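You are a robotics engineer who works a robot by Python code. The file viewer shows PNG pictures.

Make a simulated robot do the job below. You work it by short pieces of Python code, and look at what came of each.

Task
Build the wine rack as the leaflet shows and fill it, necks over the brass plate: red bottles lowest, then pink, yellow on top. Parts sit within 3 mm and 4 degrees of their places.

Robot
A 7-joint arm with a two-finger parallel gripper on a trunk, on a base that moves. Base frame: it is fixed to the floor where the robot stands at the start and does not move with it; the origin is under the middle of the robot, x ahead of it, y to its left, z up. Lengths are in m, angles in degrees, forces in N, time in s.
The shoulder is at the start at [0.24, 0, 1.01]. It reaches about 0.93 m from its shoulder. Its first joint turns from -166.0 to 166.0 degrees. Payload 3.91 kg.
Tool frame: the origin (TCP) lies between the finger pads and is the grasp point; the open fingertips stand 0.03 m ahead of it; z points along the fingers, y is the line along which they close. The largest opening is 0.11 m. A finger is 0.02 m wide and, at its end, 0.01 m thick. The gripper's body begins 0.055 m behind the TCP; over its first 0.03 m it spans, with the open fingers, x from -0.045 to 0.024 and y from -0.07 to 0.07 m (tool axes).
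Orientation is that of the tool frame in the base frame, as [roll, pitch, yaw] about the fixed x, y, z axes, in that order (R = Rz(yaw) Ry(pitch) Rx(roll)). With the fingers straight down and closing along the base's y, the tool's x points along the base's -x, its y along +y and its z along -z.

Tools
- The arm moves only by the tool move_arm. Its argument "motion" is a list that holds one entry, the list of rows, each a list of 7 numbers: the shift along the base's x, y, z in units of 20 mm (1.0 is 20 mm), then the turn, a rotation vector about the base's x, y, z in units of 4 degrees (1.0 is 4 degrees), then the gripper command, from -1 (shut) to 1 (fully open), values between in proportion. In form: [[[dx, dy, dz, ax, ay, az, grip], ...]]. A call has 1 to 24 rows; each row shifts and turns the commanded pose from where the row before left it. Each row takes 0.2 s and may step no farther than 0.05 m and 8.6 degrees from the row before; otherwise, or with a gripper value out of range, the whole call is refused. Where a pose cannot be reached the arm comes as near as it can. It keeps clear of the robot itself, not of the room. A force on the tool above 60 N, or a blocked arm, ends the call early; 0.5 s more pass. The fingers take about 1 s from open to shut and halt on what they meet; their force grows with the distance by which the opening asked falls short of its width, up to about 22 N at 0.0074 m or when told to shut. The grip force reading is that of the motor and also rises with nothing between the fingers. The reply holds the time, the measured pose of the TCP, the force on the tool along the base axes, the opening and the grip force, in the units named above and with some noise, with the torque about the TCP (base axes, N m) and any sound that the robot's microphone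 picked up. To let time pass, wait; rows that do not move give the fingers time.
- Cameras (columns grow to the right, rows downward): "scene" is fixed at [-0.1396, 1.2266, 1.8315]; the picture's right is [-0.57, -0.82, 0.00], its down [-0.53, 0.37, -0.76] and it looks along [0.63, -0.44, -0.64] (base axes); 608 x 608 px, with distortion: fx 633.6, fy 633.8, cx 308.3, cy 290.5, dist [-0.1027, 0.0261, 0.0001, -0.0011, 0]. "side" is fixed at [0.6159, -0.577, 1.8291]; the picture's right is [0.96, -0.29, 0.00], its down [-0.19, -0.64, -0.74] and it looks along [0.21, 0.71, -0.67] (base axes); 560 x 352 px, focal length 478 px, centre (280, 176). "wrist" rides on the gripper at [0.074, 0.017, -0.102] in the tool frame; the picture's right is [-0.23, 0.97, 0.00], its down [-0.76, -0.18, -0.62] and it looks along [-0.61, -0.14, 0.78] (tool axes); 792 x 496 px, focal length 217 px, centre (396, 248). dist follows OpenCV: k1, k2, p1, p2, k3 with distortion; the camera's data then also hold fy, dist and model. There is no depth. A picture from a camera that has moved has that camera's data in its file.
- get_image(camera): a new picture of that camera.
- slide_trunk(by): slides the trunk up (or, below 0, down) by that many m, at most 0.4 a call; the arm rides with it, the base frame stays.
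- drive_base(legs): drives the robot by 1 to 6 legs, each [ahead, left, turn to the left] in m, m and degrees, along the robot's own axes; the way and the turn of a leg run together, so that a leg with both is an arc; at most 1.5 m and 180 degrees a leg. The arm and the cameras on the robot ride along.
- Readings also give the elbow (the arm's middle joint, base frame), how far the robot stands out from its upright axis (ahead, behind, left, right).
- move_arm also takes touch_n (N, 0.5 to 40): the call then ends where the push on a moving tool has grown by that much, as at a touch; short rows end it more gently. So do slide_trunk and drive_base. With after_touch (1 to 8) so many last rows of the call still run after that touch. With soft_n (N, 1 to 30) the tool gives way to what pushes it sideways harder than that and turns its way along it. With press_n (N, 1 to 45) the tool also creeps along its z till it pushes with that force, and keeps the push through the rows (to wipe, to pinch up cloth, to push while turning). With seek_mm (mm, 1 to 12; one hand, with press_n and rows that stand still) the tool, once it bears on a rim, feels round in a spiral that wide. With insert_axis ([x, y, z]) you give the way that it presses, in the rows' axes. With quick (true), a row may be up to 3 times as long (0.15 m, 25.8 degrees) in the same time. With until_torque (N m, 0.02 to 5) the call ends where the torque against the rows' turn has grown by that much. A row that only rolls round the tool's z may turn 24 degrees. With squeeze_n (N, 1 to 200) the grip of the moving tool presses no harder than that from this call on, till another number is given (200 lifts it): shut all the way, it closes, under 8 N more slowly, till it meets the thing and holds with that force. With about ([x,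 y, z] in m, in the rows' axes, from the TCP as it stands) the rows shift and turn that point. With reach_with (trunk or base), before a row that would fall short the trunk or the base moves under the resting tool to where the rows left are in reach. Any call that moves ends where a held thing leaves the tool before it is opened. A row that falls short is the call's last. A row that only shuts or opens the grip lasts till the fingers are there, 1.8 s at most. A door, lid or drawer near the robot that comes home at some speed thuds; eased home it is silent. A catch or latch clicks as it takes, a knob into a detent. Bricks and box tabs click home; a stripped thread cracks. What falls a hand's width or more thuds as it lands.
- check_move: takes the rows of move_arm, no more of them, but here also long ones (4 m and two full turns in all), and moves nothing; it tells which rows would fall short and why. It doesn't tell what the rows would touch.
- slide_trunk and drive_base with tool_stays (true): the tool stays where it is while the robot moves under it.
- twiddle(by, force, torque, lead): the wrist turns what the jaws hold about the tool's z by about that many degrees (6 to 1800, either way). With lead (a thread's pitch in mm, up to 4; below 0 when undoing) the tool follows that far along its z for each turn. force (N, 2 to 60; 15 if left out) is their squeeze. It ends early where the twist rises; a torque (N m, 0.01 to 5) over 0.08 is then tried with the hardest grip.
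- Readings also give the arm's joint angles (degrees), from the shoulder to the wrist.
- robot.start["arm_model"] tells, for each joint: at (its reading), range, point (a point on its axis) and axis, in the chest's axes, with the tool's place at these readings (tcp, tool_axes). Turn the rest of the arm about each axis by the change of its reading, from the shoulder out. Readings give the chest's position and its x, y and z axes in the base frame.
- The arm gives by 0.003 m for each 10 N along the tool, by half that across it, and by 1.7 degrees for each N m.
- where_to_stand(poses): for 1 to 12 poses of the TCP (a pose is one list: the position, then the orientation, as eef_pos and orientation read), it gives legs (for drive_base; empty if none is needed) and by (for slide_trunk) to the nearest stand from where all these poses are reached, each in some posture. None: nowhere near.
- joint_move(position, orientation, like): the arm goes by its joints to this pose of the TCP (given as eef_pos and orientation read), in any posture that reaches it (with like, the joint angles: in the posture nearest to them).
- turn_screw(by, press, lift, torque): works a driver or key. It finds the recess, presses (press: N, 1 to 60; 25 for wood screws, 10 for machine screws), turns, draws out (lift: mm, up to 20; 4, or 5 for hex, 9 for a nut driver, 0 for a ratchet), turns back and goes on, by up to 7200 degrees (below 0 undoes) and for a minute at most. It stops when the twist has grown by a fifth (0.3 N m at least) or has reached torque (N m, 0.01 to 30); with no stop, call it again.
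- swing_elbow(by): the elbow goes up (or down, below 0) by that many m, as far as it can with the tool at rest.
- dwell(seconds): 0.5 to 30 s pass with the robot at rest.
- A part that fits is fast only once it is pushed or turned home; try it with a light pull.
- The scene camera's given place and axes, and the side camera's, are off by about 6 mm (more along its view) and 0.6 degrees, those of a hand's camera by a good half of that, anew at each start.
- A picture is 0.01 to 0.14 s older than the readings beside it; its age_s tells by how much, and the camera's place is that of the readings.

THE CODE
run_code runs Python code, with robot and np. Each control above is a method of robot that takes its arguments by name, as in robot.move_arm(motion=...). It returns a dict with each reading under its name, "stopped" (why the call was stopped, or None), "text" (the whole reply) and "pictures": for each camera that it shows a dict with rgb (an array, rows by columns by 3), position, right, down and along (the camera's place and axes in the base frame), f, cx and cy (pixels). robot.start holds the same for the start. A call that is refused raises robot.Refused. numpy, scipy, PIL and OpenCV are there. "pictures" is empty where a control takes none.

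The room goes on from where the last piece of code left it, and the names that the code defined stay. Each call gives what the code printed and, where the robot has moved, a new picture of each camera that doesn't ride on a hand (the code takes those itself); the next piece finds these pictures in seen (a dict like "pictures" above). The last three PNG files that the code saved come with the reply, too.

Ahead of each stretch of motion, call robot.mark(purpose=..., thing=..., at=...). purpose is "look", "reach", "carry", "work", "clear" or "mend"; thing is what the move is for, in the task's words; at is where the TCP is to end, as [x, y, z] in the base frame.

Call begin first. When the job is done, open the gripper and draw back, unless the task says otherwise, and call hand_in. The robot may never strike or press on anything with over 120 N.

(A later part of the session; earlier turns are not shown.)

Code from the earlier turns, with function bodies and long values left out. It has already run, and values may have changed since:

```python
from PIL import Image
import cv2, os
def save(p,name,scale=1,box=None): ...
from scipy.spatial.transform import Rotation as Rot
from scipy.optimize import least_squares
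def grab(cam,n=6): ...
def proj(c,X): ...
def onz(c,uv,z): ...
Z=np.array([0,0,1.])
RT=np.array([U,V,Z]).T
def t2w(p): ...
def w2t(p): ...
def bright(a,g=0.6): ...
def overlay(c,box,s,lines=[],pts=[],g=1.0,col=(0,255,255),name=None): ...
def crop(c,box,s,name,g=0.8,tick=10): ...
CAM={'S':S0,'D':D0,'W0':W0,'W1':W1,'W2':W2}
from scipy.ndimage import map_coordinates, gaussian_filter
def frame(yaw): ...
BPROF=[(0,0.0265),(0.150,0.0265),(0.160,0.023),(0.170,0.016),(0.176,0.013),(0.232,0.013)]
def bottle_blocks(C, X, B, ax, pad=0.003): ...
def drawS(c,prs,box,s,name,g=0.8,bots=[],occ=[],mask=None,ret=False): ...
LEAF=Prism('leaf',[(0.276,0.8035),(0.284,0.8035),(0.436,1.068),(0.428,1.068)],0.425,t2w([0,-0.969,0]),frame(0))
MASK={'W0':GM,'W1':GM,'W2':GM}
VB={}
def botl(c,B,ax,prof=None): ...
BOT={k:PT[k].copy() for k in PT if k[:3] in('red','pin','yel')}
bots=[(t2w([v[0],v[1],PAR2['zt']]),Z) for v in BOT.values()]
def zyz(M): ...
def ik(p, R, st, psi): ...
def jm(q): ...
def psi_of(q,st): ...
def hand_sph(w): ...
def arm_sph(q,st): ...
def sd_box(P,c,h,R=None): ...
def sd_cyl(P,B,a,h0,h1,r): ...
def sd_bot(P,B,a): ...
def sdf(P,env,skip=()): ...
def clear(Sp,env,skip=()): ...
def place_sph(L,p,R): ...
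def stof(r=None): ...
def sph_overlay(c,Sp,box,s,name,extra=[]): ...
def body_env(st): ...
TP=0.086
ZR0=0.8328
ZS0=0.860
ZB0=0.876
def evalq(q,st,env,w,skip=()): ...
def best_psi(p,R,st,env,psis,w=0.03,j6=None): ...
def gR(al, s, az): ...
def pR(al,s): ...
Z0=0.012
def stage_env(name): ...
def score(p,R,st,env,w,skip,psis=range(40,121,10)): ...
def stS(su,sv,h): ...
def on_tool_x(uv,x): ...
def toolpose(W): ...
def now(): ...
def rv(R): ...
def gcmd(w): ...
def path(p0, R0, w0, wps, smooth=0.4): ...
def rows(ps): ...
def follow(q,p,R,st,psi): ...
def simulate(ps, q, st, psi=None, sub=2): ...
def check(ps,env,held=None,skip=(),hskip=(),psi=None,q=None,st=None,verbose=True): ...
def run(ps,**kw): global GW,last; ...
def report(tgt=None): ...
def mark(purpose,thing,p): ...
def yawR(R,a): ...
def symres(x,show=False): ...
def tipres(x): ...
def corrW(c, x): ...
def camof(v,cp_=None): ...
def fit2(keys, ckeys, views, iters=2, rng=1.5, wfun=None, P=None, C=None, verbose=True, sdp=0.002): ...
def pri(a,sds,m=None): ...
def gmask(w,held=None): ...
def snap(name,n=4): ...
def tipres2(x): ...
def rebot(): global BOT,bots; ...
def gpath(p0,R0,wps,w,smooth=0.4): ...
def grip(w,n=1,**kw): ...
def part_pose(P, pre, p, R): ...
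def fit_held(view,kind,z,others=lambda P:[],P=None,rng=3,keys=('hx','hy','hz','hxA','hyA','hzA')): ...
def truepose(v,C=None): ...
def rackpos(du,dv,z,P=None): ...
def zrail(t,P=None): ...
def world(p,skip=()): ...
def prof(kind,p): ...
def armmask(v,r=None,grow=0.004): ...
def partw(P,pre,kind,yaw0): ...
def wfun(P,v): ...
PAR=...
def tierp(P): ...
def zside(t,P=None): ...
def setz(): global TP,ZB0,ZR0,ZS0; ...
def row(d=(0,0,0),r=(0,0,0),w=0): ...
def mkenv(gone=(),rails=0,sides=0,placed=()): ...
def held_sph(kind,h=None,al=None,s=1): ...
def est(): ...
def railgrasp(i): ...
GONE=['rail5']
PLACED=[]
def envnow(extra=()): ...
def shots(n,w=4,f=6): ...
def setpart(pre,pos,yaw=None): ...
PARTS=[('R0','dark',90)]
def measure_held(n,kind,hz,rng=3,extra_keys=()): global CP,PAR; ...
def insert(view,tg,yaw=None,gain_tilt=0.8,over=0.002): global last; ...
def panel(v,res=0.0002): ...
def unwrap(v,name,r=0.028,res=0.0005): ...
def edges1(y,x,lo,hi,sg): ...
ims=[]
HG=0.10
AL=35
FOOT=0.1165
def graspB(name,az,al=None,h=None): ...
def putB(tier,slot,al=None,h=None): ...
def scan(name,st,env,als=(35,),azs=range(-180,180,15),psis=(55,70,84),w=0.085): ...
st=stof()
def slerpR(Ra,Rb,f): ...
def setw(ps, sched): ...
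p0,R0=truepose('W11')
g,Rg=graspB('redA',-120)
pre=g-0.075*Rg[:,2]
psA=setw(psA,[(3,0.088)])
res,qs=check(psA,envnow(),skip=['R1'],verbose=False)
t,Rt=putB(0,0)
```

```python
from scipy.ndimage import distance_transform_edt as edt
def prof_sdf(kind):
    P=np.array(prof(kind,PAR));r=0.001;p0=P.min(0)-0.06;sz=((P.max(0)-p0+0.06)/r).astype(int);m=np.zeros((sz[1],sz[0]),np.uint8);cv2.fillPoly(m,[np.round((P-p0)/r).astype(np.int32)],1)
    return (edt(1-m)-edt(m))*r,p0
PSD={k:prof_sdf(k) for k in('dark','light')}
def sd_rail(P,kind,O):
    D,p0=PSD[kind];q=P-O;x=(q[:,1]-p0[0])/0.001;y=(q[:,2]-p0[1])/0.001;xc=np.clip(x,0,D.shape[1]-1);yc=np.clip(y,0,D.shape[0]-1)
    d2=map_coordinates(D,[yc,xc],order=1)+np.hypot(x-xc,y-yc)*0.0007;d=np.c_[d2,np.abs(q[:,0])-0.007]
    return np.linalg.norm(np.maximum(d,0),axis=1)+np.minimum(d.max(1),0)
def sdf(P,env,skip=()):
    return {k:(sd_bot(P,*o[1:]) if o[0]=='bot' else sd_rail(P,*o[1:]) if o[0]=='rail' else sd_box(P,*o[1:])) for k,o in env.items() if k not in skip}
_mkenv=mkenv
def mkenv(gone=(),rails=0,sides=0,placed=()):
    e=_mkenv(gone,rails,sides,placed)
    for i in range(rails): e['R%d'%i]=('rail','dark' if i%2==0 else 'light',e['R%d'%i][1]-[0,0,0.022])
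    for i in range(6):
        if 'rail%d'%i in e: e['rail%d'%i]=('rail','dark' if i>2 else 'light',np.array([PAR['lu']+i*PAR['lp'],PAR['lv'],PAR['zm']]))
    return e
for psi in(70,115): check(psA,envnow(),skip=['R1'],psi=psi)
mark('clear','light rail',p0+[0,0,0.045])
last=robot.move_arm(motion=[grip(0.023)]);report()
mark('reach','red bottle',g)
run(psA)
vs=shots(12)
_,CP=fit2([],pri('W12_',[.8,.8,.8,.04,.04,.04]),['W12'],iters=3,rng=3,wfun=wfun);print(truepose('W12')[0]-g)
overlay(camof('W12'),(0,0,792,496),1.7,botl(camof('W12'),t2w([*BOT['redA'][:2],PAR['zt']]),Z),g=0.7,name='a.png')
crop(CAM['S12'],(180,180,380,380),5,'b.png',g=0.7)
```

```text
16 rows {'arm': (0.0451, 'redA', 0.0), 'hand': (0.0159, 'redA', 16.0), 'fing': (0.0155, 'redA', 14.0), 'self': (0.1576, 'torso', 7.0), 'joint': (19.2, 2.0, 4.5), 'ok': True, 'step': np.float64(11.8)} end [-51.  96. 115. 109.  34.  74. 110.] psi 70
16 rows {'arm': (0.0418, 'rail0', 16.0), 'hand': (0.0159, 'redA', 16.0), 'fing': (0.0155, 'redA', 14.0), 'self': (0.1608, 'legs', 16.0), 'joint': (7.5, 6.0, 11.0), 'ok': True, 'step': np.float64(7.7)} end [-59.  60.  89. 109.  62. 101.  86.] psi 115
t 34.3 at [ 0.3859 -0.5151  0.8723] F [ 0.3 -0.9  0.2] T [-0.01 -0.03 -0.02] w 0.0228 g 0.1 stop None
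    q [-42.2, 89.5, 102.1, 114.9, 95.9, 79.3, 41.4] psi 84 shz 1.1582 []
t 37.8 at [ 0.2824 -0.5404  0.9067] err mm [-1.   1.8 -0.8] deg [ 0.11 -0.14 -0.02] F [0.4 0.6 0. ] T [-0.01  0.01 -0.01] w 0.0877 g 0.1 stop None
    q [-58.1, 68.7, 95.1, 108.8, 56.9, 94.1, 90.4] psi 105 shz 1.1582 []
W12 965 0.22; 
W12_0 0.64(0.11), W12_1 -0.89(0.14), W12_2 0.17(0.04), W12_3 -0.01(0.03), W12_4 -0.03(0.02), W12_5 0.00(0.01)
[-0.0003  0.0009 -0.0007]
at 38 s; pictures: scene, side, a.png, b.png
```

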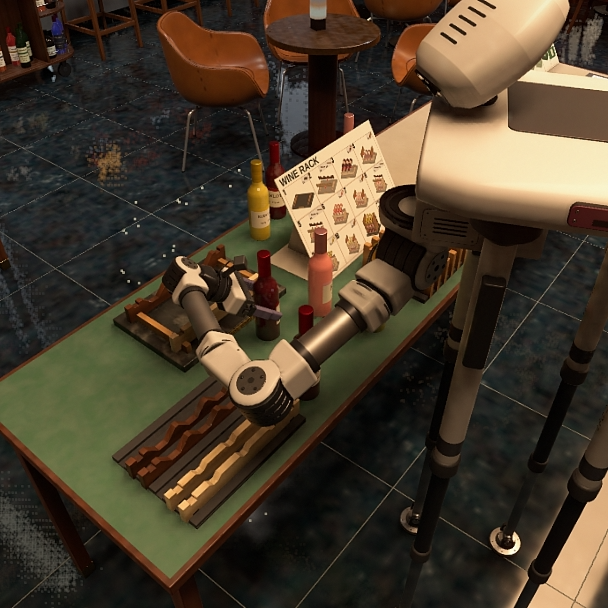

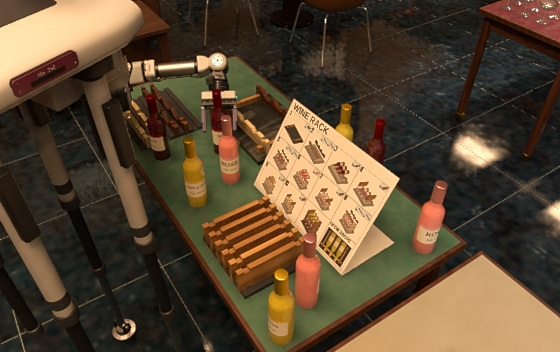

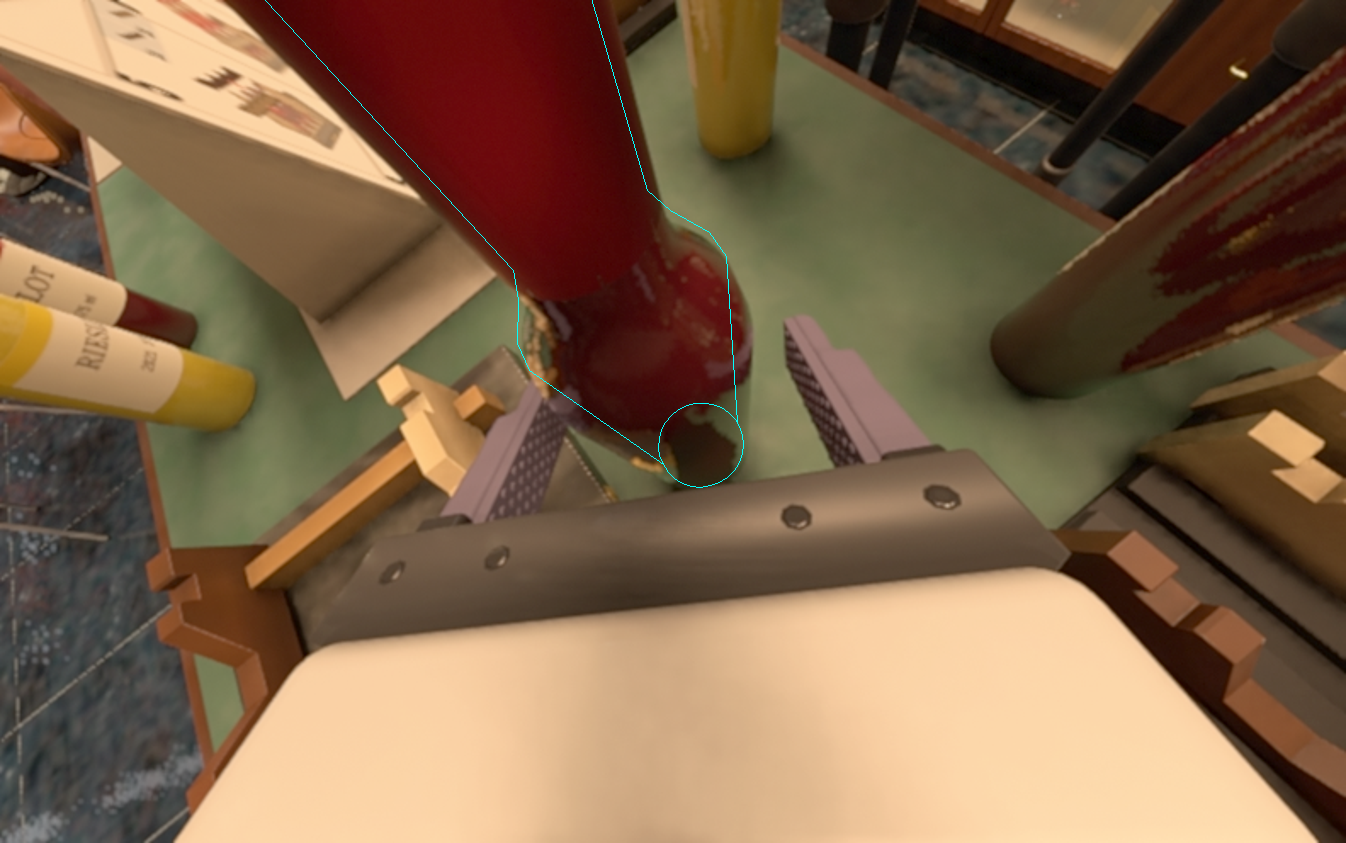

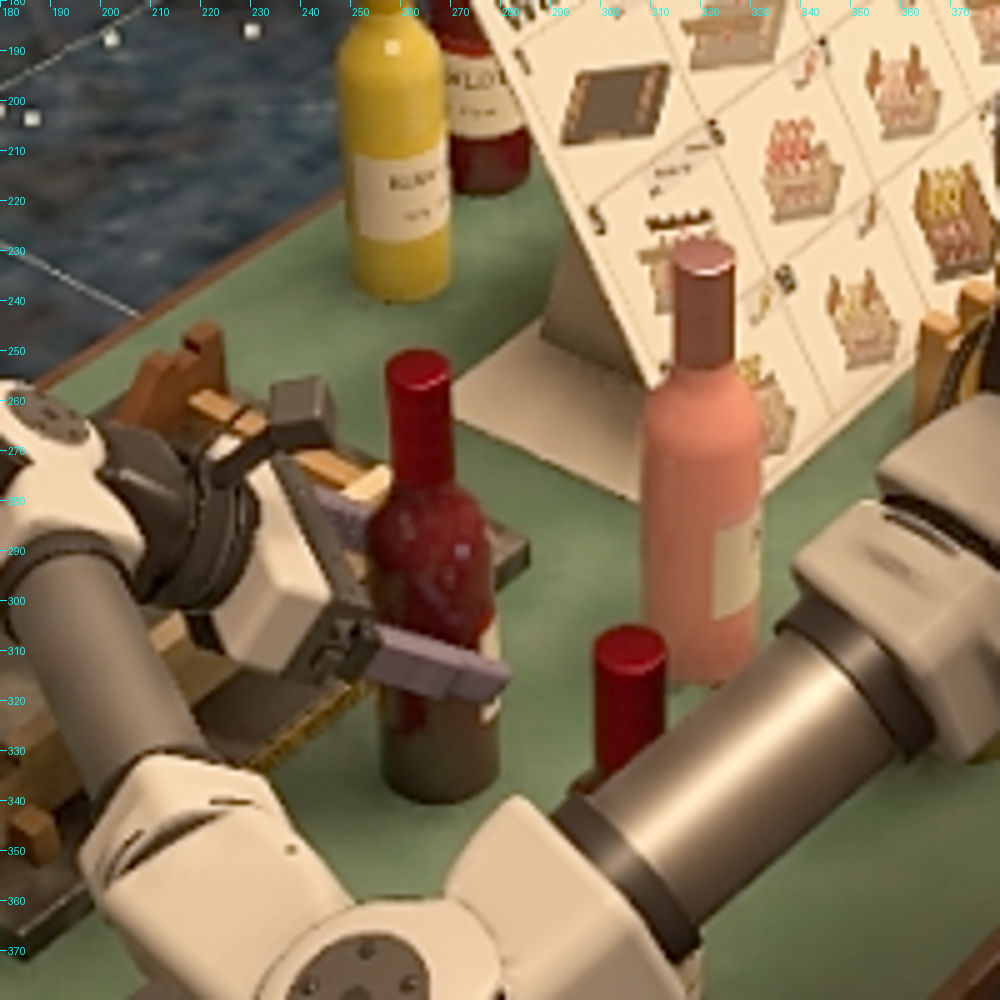

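```python
p0,R0=truepose('W12');hb=(p0+Z0*R0[:,2])[2]-PAR['zt'];print(hb)
t,Rt=putB(0,0,h=hb)
psB=gpath(p0,R0,[(p0+[0,0,0.035],R0,0.1),([0.36,-0.52,0.99],slerpR(R0,Rt,0.4),0.2),(t+[0,0,0.055],Rt,0.2),(t+[0,0,0.012],Rt,0.08)],0.0)
GONE.append('redA')
res,_=check(psB,envnow(),held=held_sph('bot',HG,AL),hskip=['table'])
assert res['arm'][0]>0.025 and res['held'][0]>0.004
last=robot.move_arm(motion=[grip(0)]);report()
Wg=grab('wrist',2)
mark('carry','red bottle',t)
run(psB)
vs=shots(13)
def botl(c,B,ax,prof=None):
    pr=np.array(prof or BPROF);L=[];o=c['position']-B;n=o-ax*(o@ax);D=np.linalg.norm(n);n/=D;m=np.cross(ax,n)
    k=np.clip(pr[:,1:]/D,0,1)
    for sg in(-1,1): L.append(B+pr[:,:1]*ax+pr[:,1:]*(k*n+sg*np.sqrt(1-k*k)*m))
    for h,r in (pr[0],pr[-1]):
        a=np.linspace(0,2*np.pi,30)[:,None];L.append(B+h*ax+r*(np.cos(a)*n+np.sin(a)*m))
    return L
BPROF=[(0,0.028),(0.150,0.028),(0.160,0.0245),(0.170,0.017),(0.176,0.0137),(0.2325,0.0137)]
def heldbot(p,R,h,al):
    a=R@[np.cos(np.radians(al)),0,-np.sin(np.radians(al))];return p+Z0*R[:,2]-a*h,a
p,R=toolpose(CAM['W13']);B,a=heldbot(p,R,hb,AL);print(B,a)
o=Image.new('RGB',(1584,496));o.paste(Image.fromarray(bright(Wg['rgb'],0.7)),(0,0));o.paste(Image.fromarray(bright(CAM['W13']['rgb'],0.7)),(792,0));o.save('a.png')
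overlay(camof('D13'),(190,50,320,170),8,botl(camof('D13'),t2w(B),RT@a),g=0.7,name='b.png')
overlay(camof('S13'),(105,215,295,380),5,botl(camof('S13'),t2w(B),RT@a),g=0.7,name='c.png')
```

```text
0.09930784501814782
20 rows {'arm': (0.0633, 'redB', 20.0), 'hand': (0.0529, 'R1', 0.0), 'fing': (0.0422, 'R0', 20.0), 'self': (0.1729, 'legs', 0.5), 'joint': (17.8, 6.0, 7.0), 'held': (0.0043, 'R1', 6.0), 'heldself': (0.118, '', 10.0), 'ok': True, 'step': np.float64(7.4)} end [-49.  71.  94. 120. 135.  72. 131.] psi 105
t 39.0 at [ 0.2836 -0.5419  0.9069] F [-0.6  0.8 -0.5] T [-0.09 -0.01  0.  ] w 0.0578 g 21.9 stop None
    q [-58.1, 68.7, 95.1, 108.9, 56.9, 94.0, 90.2] psi 105 shz 1.1582 []
t 43.6 at [ 0.4762 -0.5145  0.895 ] err mm [ 2.3 -0.6 -0.4] deg [0.01 0.37 0.16] F [ 0.  -0.2 -6.2] T [-0.01  0.11  0.03] w 0.0578 g 22.1 stop None
    q [-47.2, 79.6, 98.9, 119.7, 131.5, 66.0, 124.3] psi 95 shz 1.1581 []
[ 0.5823 -0.5139  0.8845] [-1.     -0.005   0.0064]
at 44 s; pictures: scene, side, a.png, b.png, c.png
```

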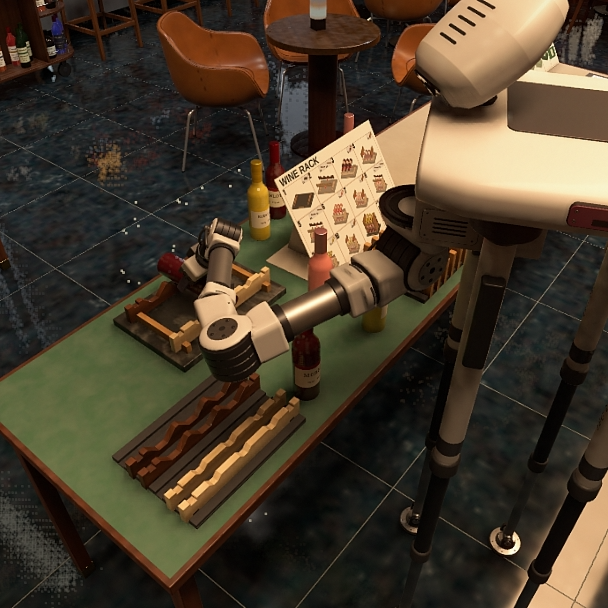

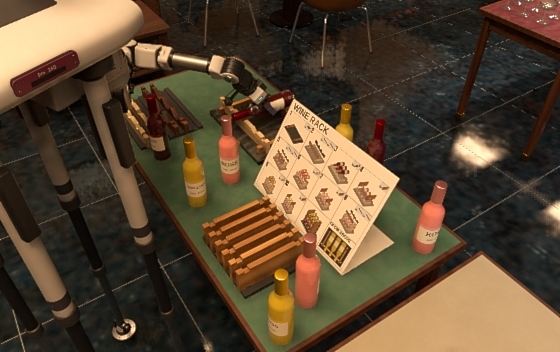

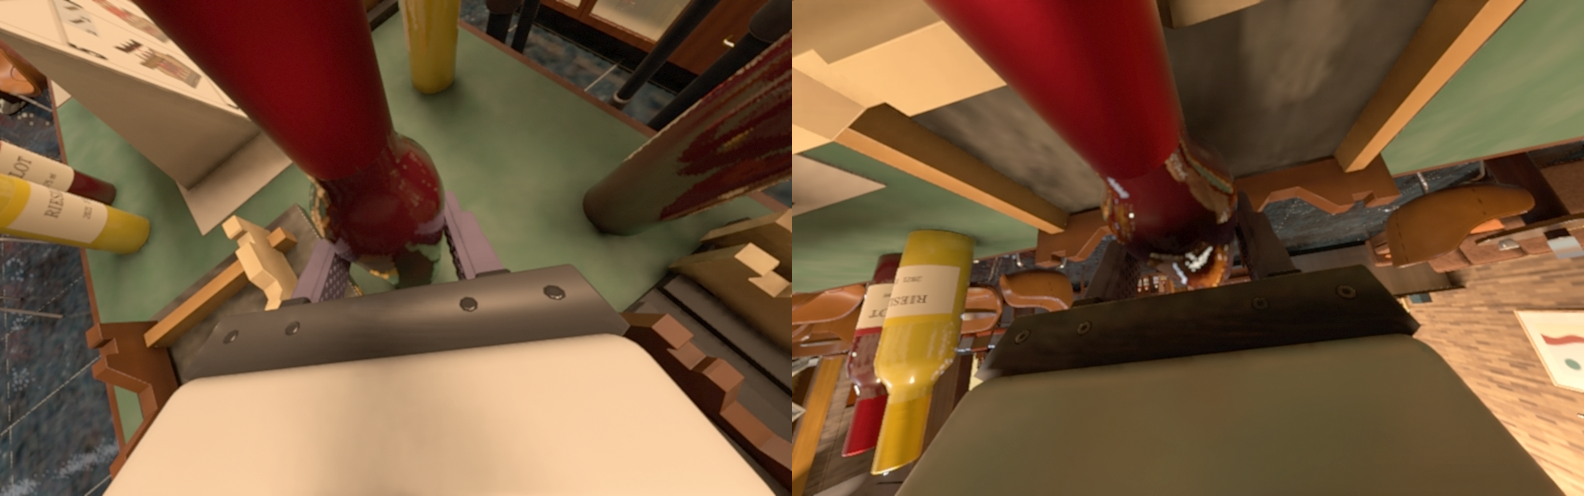

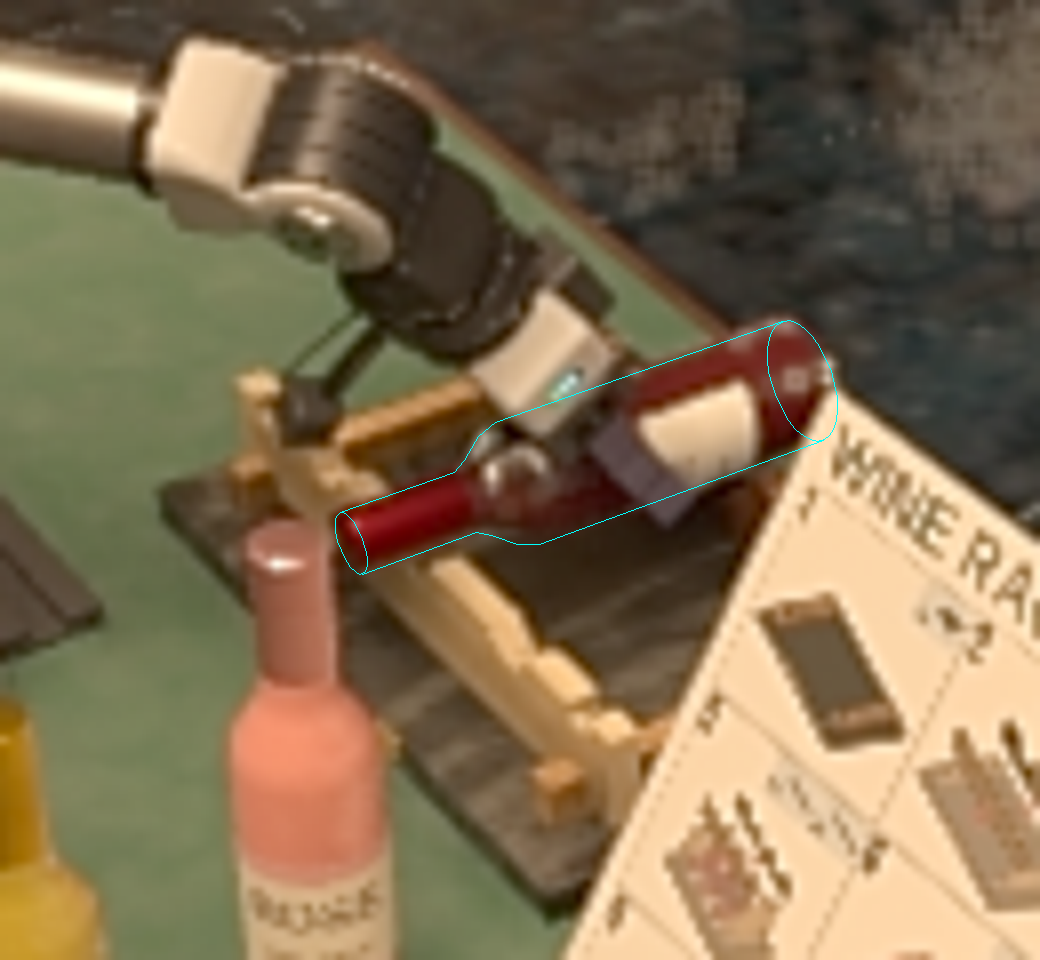

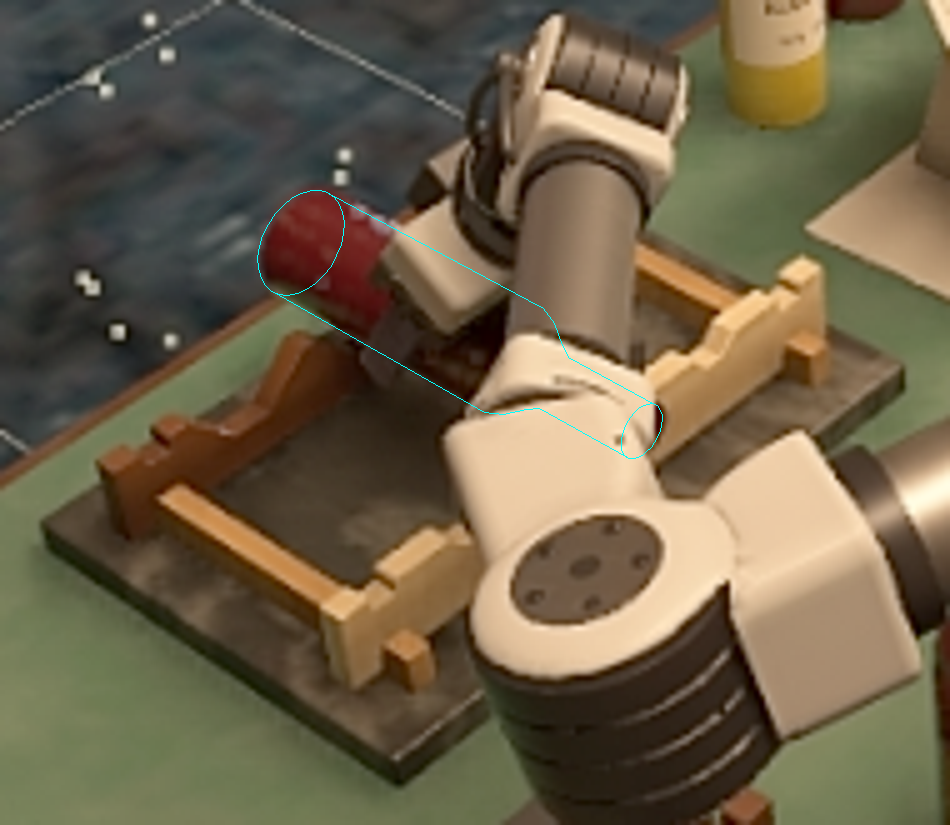

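```python
BPROF=[(0,0.029),(0.150,0.029),(0.160,0.0255),(0.170,0.018),(0.176,0.0142),(0.2325,0.0142)]
def sd_bot(P,B,a): return np.min([sd_cyl(P,B,a,0,0.153,0.029),sd_cyl(P,B,a,0.15,0.164,0.0255),sd_cyl(P,B,a,0.16,0.172,0.02),sd_cyl(P,B,a,0.16,0.233,0.0142)],0)
def setz():
    global TP,ZR0,ZS0,ZB0
    TP=tierp(PAR);ZR0=zrail(0);ZS0=zside(0);ZB0=ZR0+PAR['ztL']-PAR['zm']+0.005;print(TP,ZR0,ZS0,ZB0)
setz()
def locate(v,held=None,rng=3,draw=None):
    global CP
    if held is not None:
        p,R=toolpose(CAM[v]);B,a=heldbot(p,R,*held);VB[v]=list(VB.get(v,bots))+[(t2w(B),RT@a)]
    _,CP=fit2([],pri(v+'_',[.8,.8,.8,.04,.04,.04]),[v],iters=3,rng=rng,wfun=wfun)
    if draw: drawS(camof(v),wfun(PAR,v),(0,0,792,400),1.9,draw,g=0.7,bots=VB.get(v,bots),occ=[LEAF],mask=MASK[v])
    return truepose(v)
def lowerB(v,tier,slot,hb,al,over=0.003):
    global last
    p0,R0=truepose(v);t,Rt=putB(tier,slot,al,hb);d=t-p0;r=np.degrees(rv(Rt@R0.T));print('shift',d*1000,'turn',r)
    n=int(np.ceil(-(d[2]-over+0.002)/0.004))
    rw=[row([d[0],d[1],-0.002],r)]+[row([0,0,(d[2]-over+0.002)/n])]*n+[row()]
    last=robot.move_arm(motion=[rw],touch_n=7);return report((t,Rt))
locate('W13',(hb,AL),draw='a.png')
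lowerB('W13',0,0,hb,AL)
```

```text
0.0867116020782566 0.8260905102415875 0.853526466965559 0.874526466965559
W13 601 0.21; 
W13_0 -0.96(0.04), W13_1 0.52(0.12), W13_2 0.25(0.05), W13_3 -0.06(0.02), W13_4 -0.08(0.03), W13_5 -0.06(0.02)
shift [ -1.3863   0.2867 -11.0886] turn [ 0.0497 -0.2855 -0.099 ]
t 44.9 at [ 0.4732 -0.5133  0.8841] err mm [-0.7  0.6 -0.2] deg [-0.01 -0.26  0.06] F [ 1.6  1.6 -0.8] T [ 0.01  0.08 -0.07] w 0.0578 g 22.3 stop None
    q [-47.9, 78.2, 99.9, 119.8, 133.7, 65.3, 124.4] psi 95 shz 1.1582 []
at 45 s; pictures: scene, side, a.png
```

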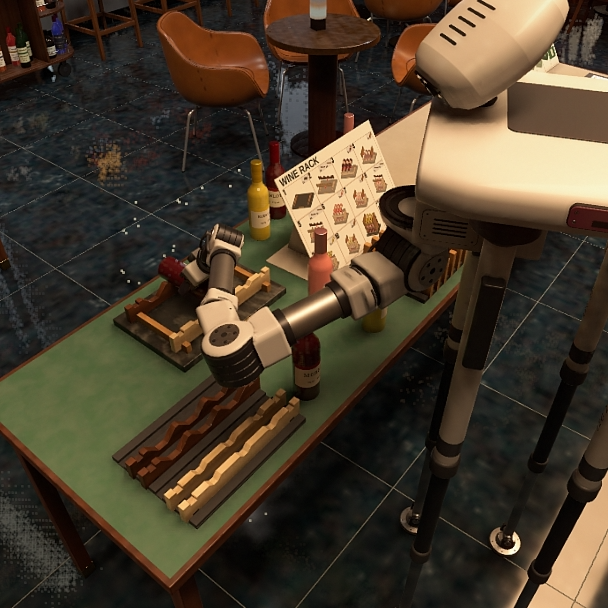

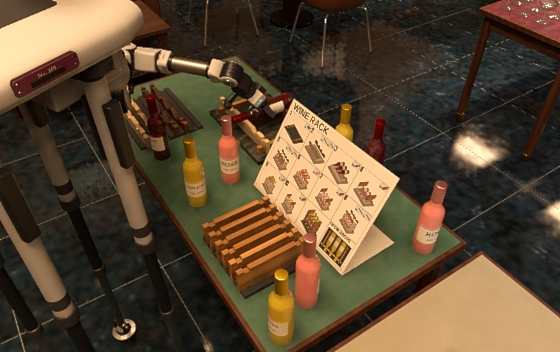

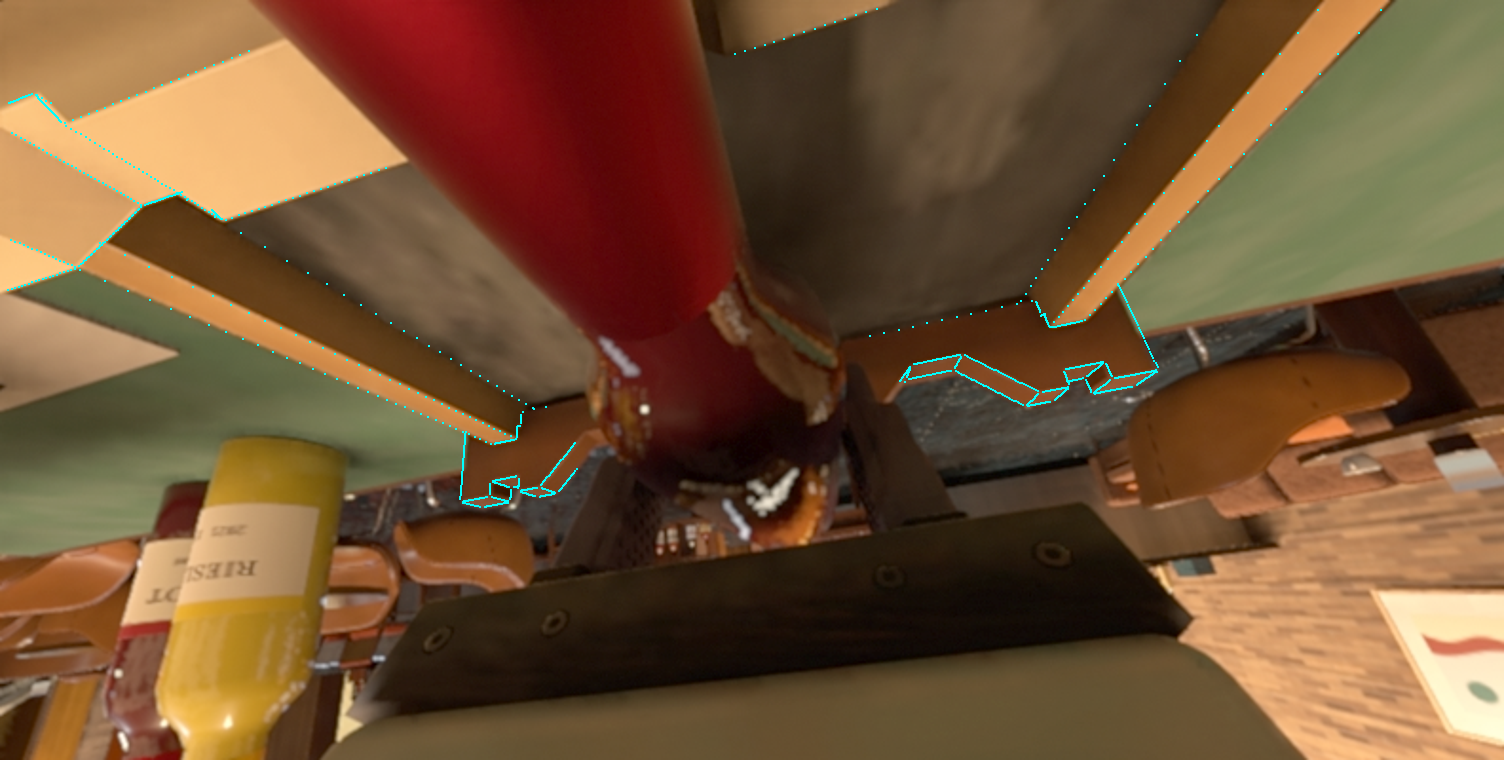

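```python
PLACED.append((0,0))
p0,R0=est()
def plan_reach(p0,R0,name,az,al,mids,w0=0.07,wopen=0.088,up=0.045,back=0.075,h=None,om=42,row_open=3):
    g,Rg=graspB(name,az,al,h);pre=g-back*Rg[:,2]
    wps=[(p0+[0,0,up]-0.015*R0[:,2],R0,0.12)] if up else []
    wps+=[(np.array(m,float),slerpR(R0,Rg,f),0.22,om) for m,f in mids]+[(pre,Rg,0.2,om),(g,Rg,0.1)]
    return setw(gpath(p0,R0,wps,w0),[(row_open,wopen)])
def plan_carry(p0,R0,tier,slot,al,hb,mids,lift=0.04,above=0.06,om=42,stop=0.010):
    t,Rt=putB(tier,slot,al,hb)
    wps=[(p0+[0,0,lift],R0,0.12)] if lift else []
    wps+=[(np.array(m,float),slerpR(R0,Rt,f),0.22,om) for m,f in mids]+[(t+[0,0,above],Rt,0.2,om),(t+[0,0,stop],Rt,0.08)]
    return gpath(p0,R0,wps,0.058)
for az in(-105,-120,-135):
    psA=plan_reach(p0,R0,'redB',az,35,[([0.3,-0.43,0.98],0.6)])
    res,qs=check(psA,envnow(),skip=['B00'])
    g,Rg=graspB('redB',az)
    psB=plan_carry(g,Rg,0,1,35,HG,[([0.22,-0.45,0.99],0.25)])
    check(psB,envnow(['redB']),held=held_sph('bot',HG,35),hskip=['table'],q=qs[-1])
```

```text
22 rows {'arm': (0.0758, 'redB', 0.0), 'hand': (0.0149, 'redB', 22.0), 'fing': (0.0145, 'redB', 21.5), 'self': (0.0458, 'legs', 22.0), 'joint': (17.1, 6.0, 17.0), 'ok': True, 'step': np.float64(8.0)} end [-99.  80. 108. 128.  55.  92. 101.] psi 91
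21 rows {'arm': (0.0847, 'rail1', 0.0), 'hand': (0.0329, 'B00', 21.0), 'fing': (0.0109, 'B00', 21.0), 'self': (0.0458, 'legs', 0.0), 'joint': (17.1, 4.0, 3.0), 'held': (0.0074, 'R1', 21.0), 'heldself': (0.13, '', 0.0), 'ok': True, 'step': np.float64(6.8)} end [-56.  80.  99. 116. 126.  59. 136.] psi 93
21 rows {'arm': (0.0758, 'redB', 0.0), 'hand': (0.0149, 'redB', 21.0), 'fing': (0.0145, 'redB', 20.5), 'self': (0.071, 'legs', 21.0), 'joint': (10.9, 6.0, 16.0), 'ok': True, 'step': np.float64(8.6)} end [-91.  80. 107. 126.  56.  99. 106.] psi 91
20 rows {'arm': (0.0828, 'rail3', 0.0), 'hand': (0.0329, 'B00', 20.0), 'fing': (0.0109, 'B00', 20.0), 'self': (0.071, 'legs', 0.0), 'joint': (15.5, 6.0, 2.0), 'held': (0.0074, 'R1', 20.0), 'heldself': (0.117, '', 0.0), 'ok': True, 'step': np.float64(7.3)} end [-56.  80.  99. 116. 126.  59. 136.] psi 93
20 rows {'arm': (0.0758, 'redB', 0.0), 'hand': (0.0149, 'redB', 20.0), 'fing': (0.0145, 'redB', 19.5), 'self': (0.0981, 'legs', 20.0), 'joint': (5.8, 6.0, 16.0), 'ok': True, 'step': np.float64(9.3)} end [-83.  81. 108. 125.  58. 104. 112.] psi 90
19 rows {'arm': (0.0922, 'rail4', 0.0), 'hand': (0.0329, 'B00', 19.0), 'fing': (0.0109, 'B00', 19.0), 'self': (0.0981, 'legs', 0.0), 'joint': (9.8, 6.0, 2.0), 'held': (0.0074, 'R1', 19.0), 'heldself': (0.104, '', 0.0), 'ok': True, 'step': np.float64(7.8)} end [-56.  80.  99. 116. 126.  59. 136.] psi 93
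at 45 s; pictures: none, as the robot has not moved
```

```python
psA=plan_reach(p0,R0,'redB',-115,35,[([0.3,-0.43,0.98],0.6)])
mark('clear','red bottle',p0+[0,0,0.045])
last=robot.move_arm(motion=[grip(0.07)]);report()
mark('reach','red bottle',psA[-1][0])
run(psA)
vs=shots(14);p0,R0=locate('W14');print(p0-psA[-1][0])
def lyingl(c,t,s,du=0): 
    return botl(c,t2w(rackpos(FOOT+du,0.08*s,ZB0+TP*t)),-frame(PAR['ryaw'])[:,0])
overlay(camof('W14'),(0,0,792,496),1.5,botl(camof('W14'),t2w([*BOT['redB'][:2],PAR['zt']]),Z),g=0.7,name='a.png')
overlay(camof('D14'),(200,70,310,160),10,lyingl(camof('D14'),0,0),g=0.7,name='b.png')
overlay(camof('S14'),(105,225,295,380),6,lyingl(camof('S14'),0,0),g=0.7,name='c.png')
```

```text
t 46.1 at [ 0.4733 -0.5133  0.8843] F [-0.4 -0.4  0.1] T [-0.02 -0.02 -0.03] w 0.0696 g 0.1 stop None
    q [-47.8, 78.2, 99.9, 119.7, 133.6, 65.2, 124.3] psi 95 shz 1.1581 []
t 50.8 at [ 0.0981 -0.4568  0.9051] err mm [-2.4 -0.1 -2.5] deg [-0.18 -0.25 -0.13] F [-0.5  0.2  0.2] T [-0.01  0.    0.02] w 0.0875 g 0.0 stop None
    q [-92.9, 82.6, 109.3, 127.1, 54.5, 94.1, 106.2] psi 88 shz 1.1581 []
W14 492 0.22; 
W14_0 -0.86(0.35), W14_1 0.84(0.27), W14_2 -0.23(0.22), W14_3 0.01(0.02), W14_4 0.01(0.03), W14_5 -0.03(0.03)
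[-0.0033  0.0008 -0.0027]
at 51 s; pictures: scene, side, a.png, b.png, c.png
```

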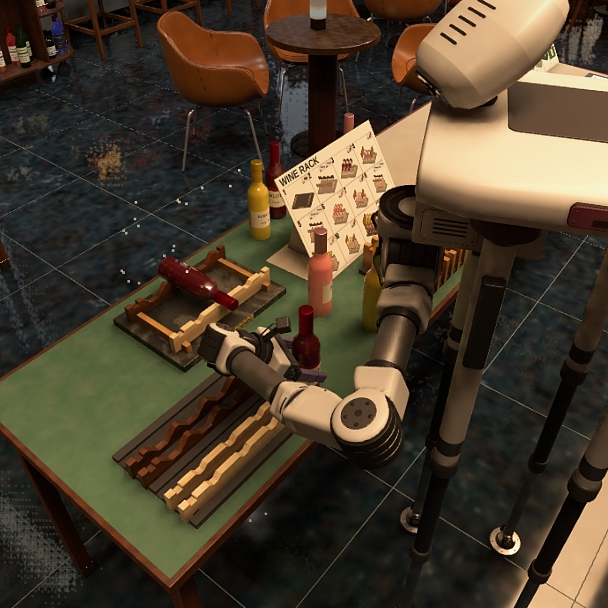

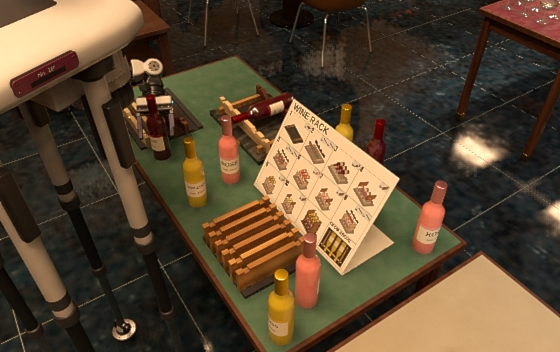

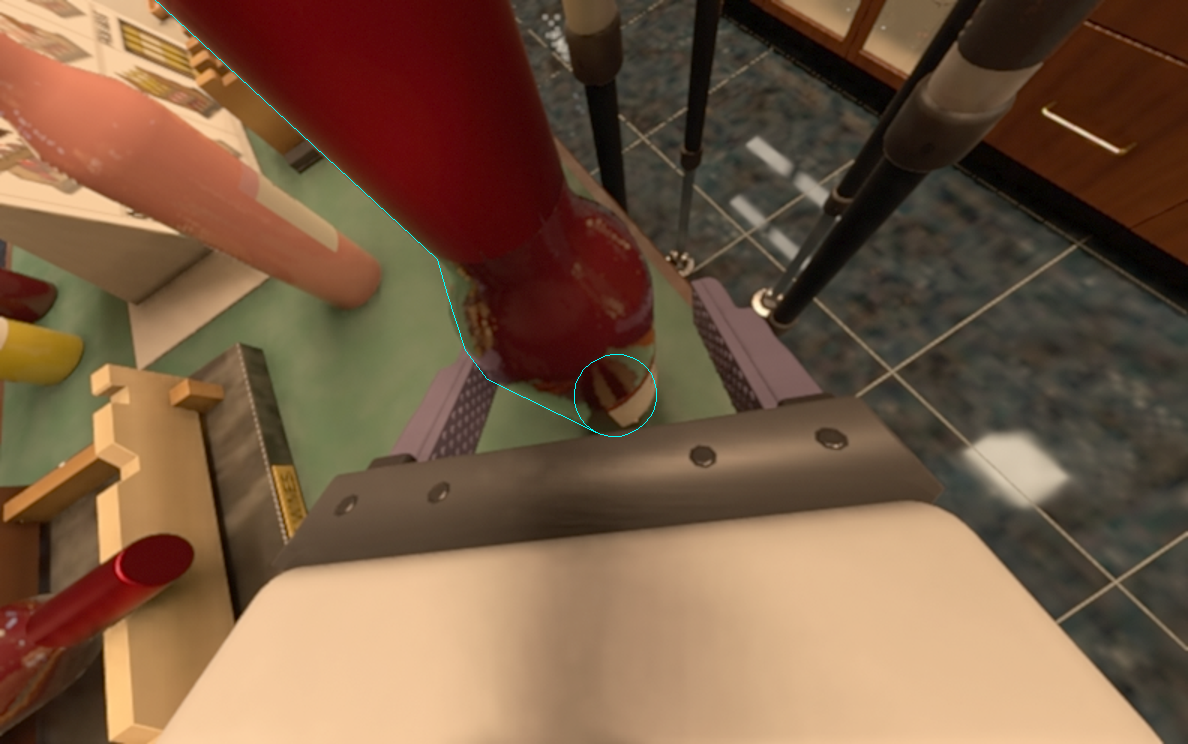

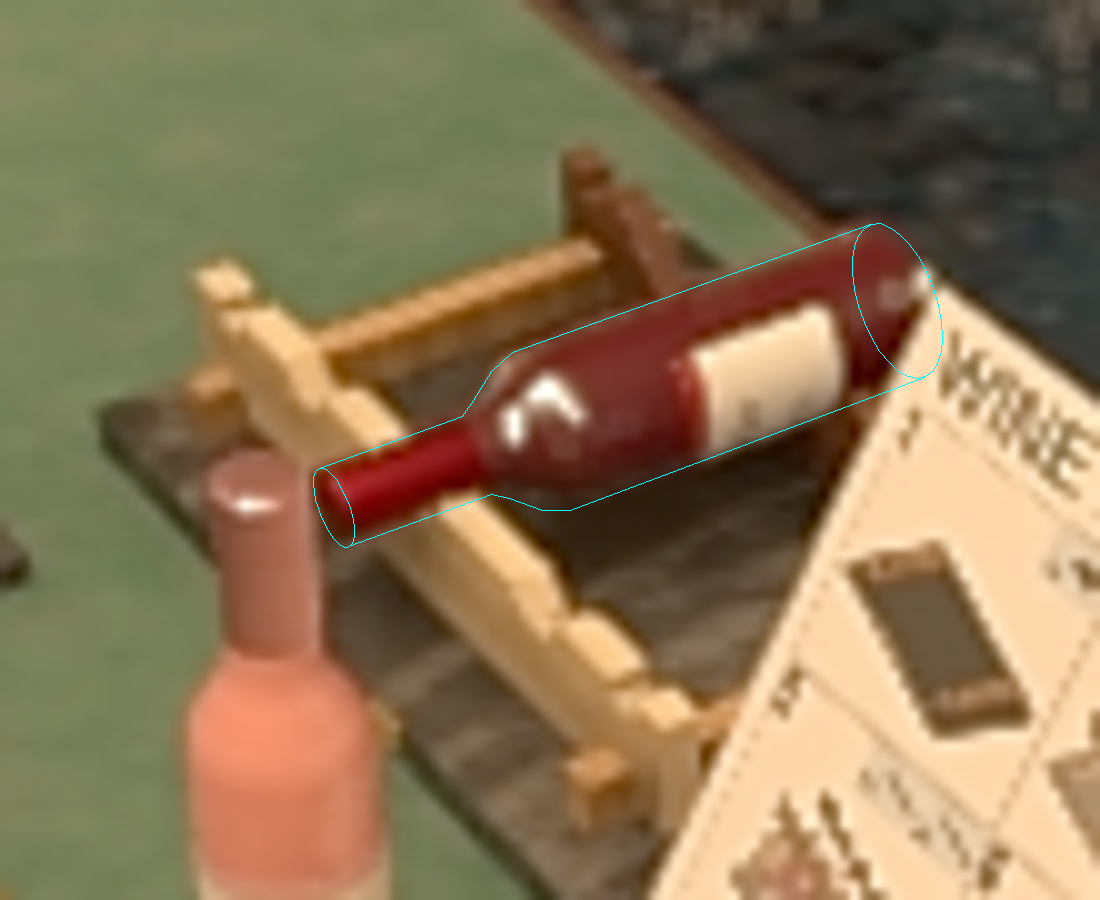

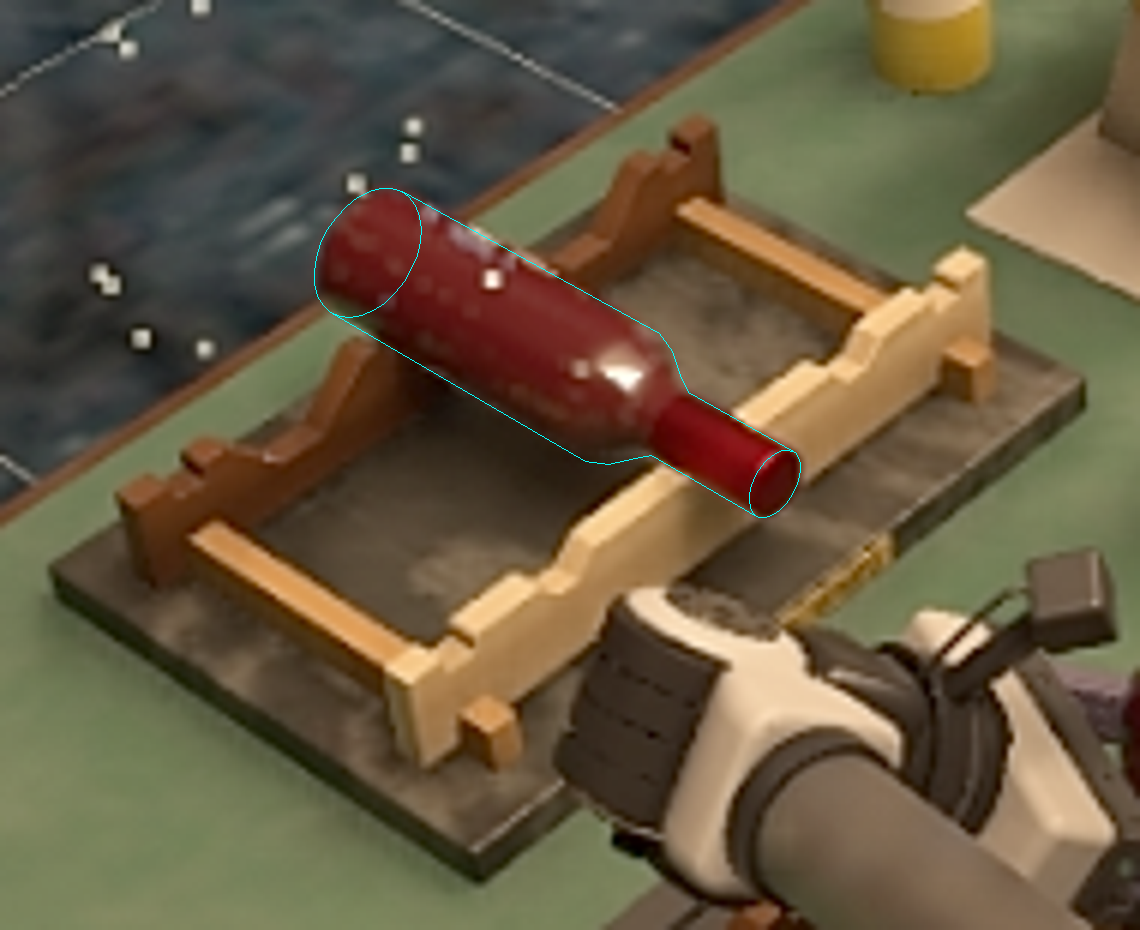

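```python
def botsil(c,B,ax,hs=None):
    pr=np.array(BPROF);o=c['position']-B;t=o@ax;n=o-ax*t;D=np.linalg.norm(n);n/=D;m=np.cross(ax,n);X=[];Tn=[]
    hs=np.r_[np.linspace(0.008,0.145,24),np.linspace(0.18,0.229,16)] if hs is None else hs
    r=np.interp(hs,pr[:,0],pr[:,1])[:,None];k=np.clip(r/D,0,0.999)
    for sg in(-1,1): X.append(B+hs[:,None]*ax+r*(k*n+sg*np.sqrt(1-k*k)*m));Tn.append(np.tile(ax,(len(hs),1)))
    for h,rr,face in((0.0,pr[0,1]-0.0007,t<0),(pr[-1,0],pr[-1,1]-0.0004,t>pr[-1,0])):
        a=np.linspace(-1.2,1.2,20)[:,None]+(np.pi if face else 0);X.append(B+h*ax+rr*(np.cos(a)*n+np.sin(a)*m));Tn.append(-np.sin(a)*n+np.cos(a)*m)
    return np.concatenate(X),np.concatenate(Tn)
def edge_at(c,X,D,rng):
    uv=proj(c,X);t=proj(c,X+D*1e-4)-uv;t/=np.linalg.norm(t,axis=1)[:,None];n=np.c_[-t[:,1],t[:,0]]
    ks=np.arange(-rng-0.75,rng+0.76,0.25);im=((c['rgb']/255.)**1.8).astype(np.float32);pr=0
    for a in(-0.7,0,0.7):
        q=(uv[:,None,:]+ks[None,:,None]*n[:,None,:]+a*t[:,None,:]-0.5).astype(np.float32);pr=pr+cv2.remap(im,q[...,0],q[...,1],cv2.INTER_CUBIC)/3
    g=np.linalg.norm(pr[:,4:]-pr[:,:-4],axis=2);kk=ks[2:-2];j=g.argmax(1);ok=(j>0)&(j<g.shape[1]-1);j=np.clip(j,1,g.shape[1]-2);i=np.arange(len(j))
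    g0,g1,g2=g[i,j-1],g[i,j],g[i,j+1];off=kk[j]+0.125*(g0-g2)/np.minimum(g0-2*g1+g2,-1e-9)
    return ok&(g1>0.012),uv+off[:,None]*n,n
def fit_bottle(views,posefn,x0,rngs=(3,2,1.5),mm=False):
    x=np.array(x0,float)
    for rng in rngs:
        data=[]
        for v in views:
            c=camof(v);B,ax=posefn(x);X,D=botsil(c,B,ax);C=c['position'];uv=proj(c,X);H,W_=c['rgb'].shape[:2];dep=(X-C)@c['along']
            ok=(dep>0.01)&(uv[:,0]>6)&(uv[:,0]<W_-6)&(uv[:,1]>6)&(uv[:,1]<H-6)
            if MASK.get(v) is not None: ok&=MASK[v][np.clip(uv[:,1].astype(int),0,H-1),np.clip(uv[:,0].astype(int),0,W_-1)]==0
            for pr in wfun(PAR,v)+[LEAF]: ok&=~pr.blocks(C,X)
            for B2,a2 in VB.get(v,bots):
                if np.linalg.norm(B2-B)>0.02: ok&=~bottle_blocks(C,X,B2,a2,0.001)
            if not ok.any(): continue
            o2,e,n=edge_at(c,X,D,rng*(3 if v[0]=='W' and np.median(dep)<0.2 else 1));ok&=o2;data.append((v,c,ok,e,n,np.clip(dep/c['f']/0.001,0,1)))
        def f(x): return np.concatenate([(((proj(c,botsil(c,*posefn(x))[0])-e)*n).sum(1)*w)[ok]/0.3 for v,c,ok,e,n,w in data]+[(x-x0)/0.01])
        s=least_squares(f,x,loss='cauchy',x_scale=0.001,diff_step=None);x=s.x
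    return x,np.sqrt(np.diag(np.linalg.inv(s.jac.T@s.jac))),[(v,int(ok.sum())) for v,c,ok,e,n,w in data]
def fit_stand(name,views):
    x,sd,n=fit_bottle(views,lambda x:(t2w([x[0],x[1],PAR['zt']]),Z),BOT[name][:2].copy());print(name,x,'moved',((x-BOT[name][:2])*1000).round(1),'sd',(sd*1000).round(2),n);return x
def fit_lying(t,s,views):
    def pf(x):
        B=rackpos(FOOT+x[0],0.08*s+x[1],ZB0+TP*t+x[2]);T_=rackpos(FOOT+x[0]-0.2325,0.08*s+x[3],ZB0+TP*t+x[4]);a=T_-B;return t2w(B),RT@a/np.linalg.norm(a)
    x,sd,n=fit_bottle(views,pf,np.zeros(5));print('lying',t,s,'du, foot dv dz, top dv dz (mm)',(x*1000).round(1),'sd',(sd*1000).round(1),n);return x
fit_lying(0,0,['S14','D14','W14'])
fit_stand('redB',['S','D']);x=fit_stand('redB',['S','D','W14'])
for k in('pinkA','pinkB','pinkC','yelA','yelB','yelC','redC'): BOT[k][:2]=fit_stand(k,['S','D','W0','W2','W3','W12','W13'])
BOT['redB'][:2]=x
print((graspB('redB',-115)[0]-p0)@R0)
```

```text
lying 0 0 du, foot dv dz, top dv dz (mm) [-2.2  0.6  1.4  0.4  1. ] sd [0.2 0.3 0.3 0.1 0.2] [('S14', 83), ('D14', 89), ('W14', 56)]
redB [ 0.0973 -0.4672] moved [ 1.  -1.6] sd [0.13 0.17] [('S', 119), ('D', 104)]
redB [ 0.0967 -0.4665] moved [ 0.3 -0.8] sd [0.08 0.13] [('S', 120), ('D', 104), ('W14', 48)]
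pinkA [ 0.2352 -0.6915] moved [0.6 0.2] sd [0.08 0.12] [('S', 102), ('D', 117), ('W0', 29), ('W2', 92), ('W3', 33)]
pinkB [ 0.1748 -1.1877] moved [0.7 0.4] sd [0.06 0.1 ] [('S', 92), ('D', 110), ('W0', 62), ('W2', 99)]
pinkC [ 0.5418 -1.2259] moved [ 1.  -0.4] sd [0.14 0.15] [('S', 47), ('D', 117), ('W2', 45), ('W3', 9), ('W12', 6)]
yelA [ 0.1015 -0.7273] moved [ 0.6 -0. ] sd [0.06 0.12] [('S', 111), ('D', 117), ('W0', 27), ('W2', 100), ('W12', 38)]
yelB [ 0.0685 -1.2347] moved [ 0.2 -0.7] sd [0.09 0.08] [('S', 114), ('D', 111), ('W0', 86), ('W2', 47)]
yelC [ 0.5634 -0.8392] moved [ 2.5 -2.3] sd [0.1  0.15] [('S', 102), ('D', 60), ('W0', 0), ('W2', 37), ('W3', 106), ('W12', 48), ('W13', 86)]
redC [ 0.5964 -0.9492] moved [ 1.5 -2.4] sd [0.1  0.18] [('S', 60), ('D', 60), ('W2', 6), ('W3', 81), ('W12', 26), ('W13', 54)]
[ 0.0022 -0.004  -0.0016]
at 51 s; pictures: none, as the robot has not moved
```

```python
for vv in(['S14'],['D14'],['S14','D14']): fit_lying(0,0,vv)
ims=[overlay(camof('W14'),(0,340,150,496),5,lyingl(camof('W14'),0,0,du),g=0.6) for du in(0,-0.0022)]
o=Image.new('RGB',(1500,780));o.paste(ims[0],(0,0));o.paste(ims[1],(750,0));o.save('a.png')
overlay(camof('S14'),(150,248,245,320),13,lyingl(camof('S14'),0,0),g=0.7,name='c.png')
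```

```text
lying 0 0 du, foot dv dz, top dv dz (mm) [-3.4  1.6  2.6  1.6  3.1] sd [4.6 3.1 3.9 4.4 5.5] [('S14', 85)]
lying 0 0 du, foot dv dz, top dv dz (mm) [-1.   0.1  0.9  4.5 -2.2] sd [3.1 4.  3.1 6.8 5.4] [('D14', 91)]
lying 0 0 du, foot dv dz, top dv dz (mm) [-1.8  0.4  1.   0.1  1.2] sd [0.3 0.3 0.4 0.2 0.3] [('S14', 85), ('D14', 93)]
at 51 s; pictures: a.png, c.png
```

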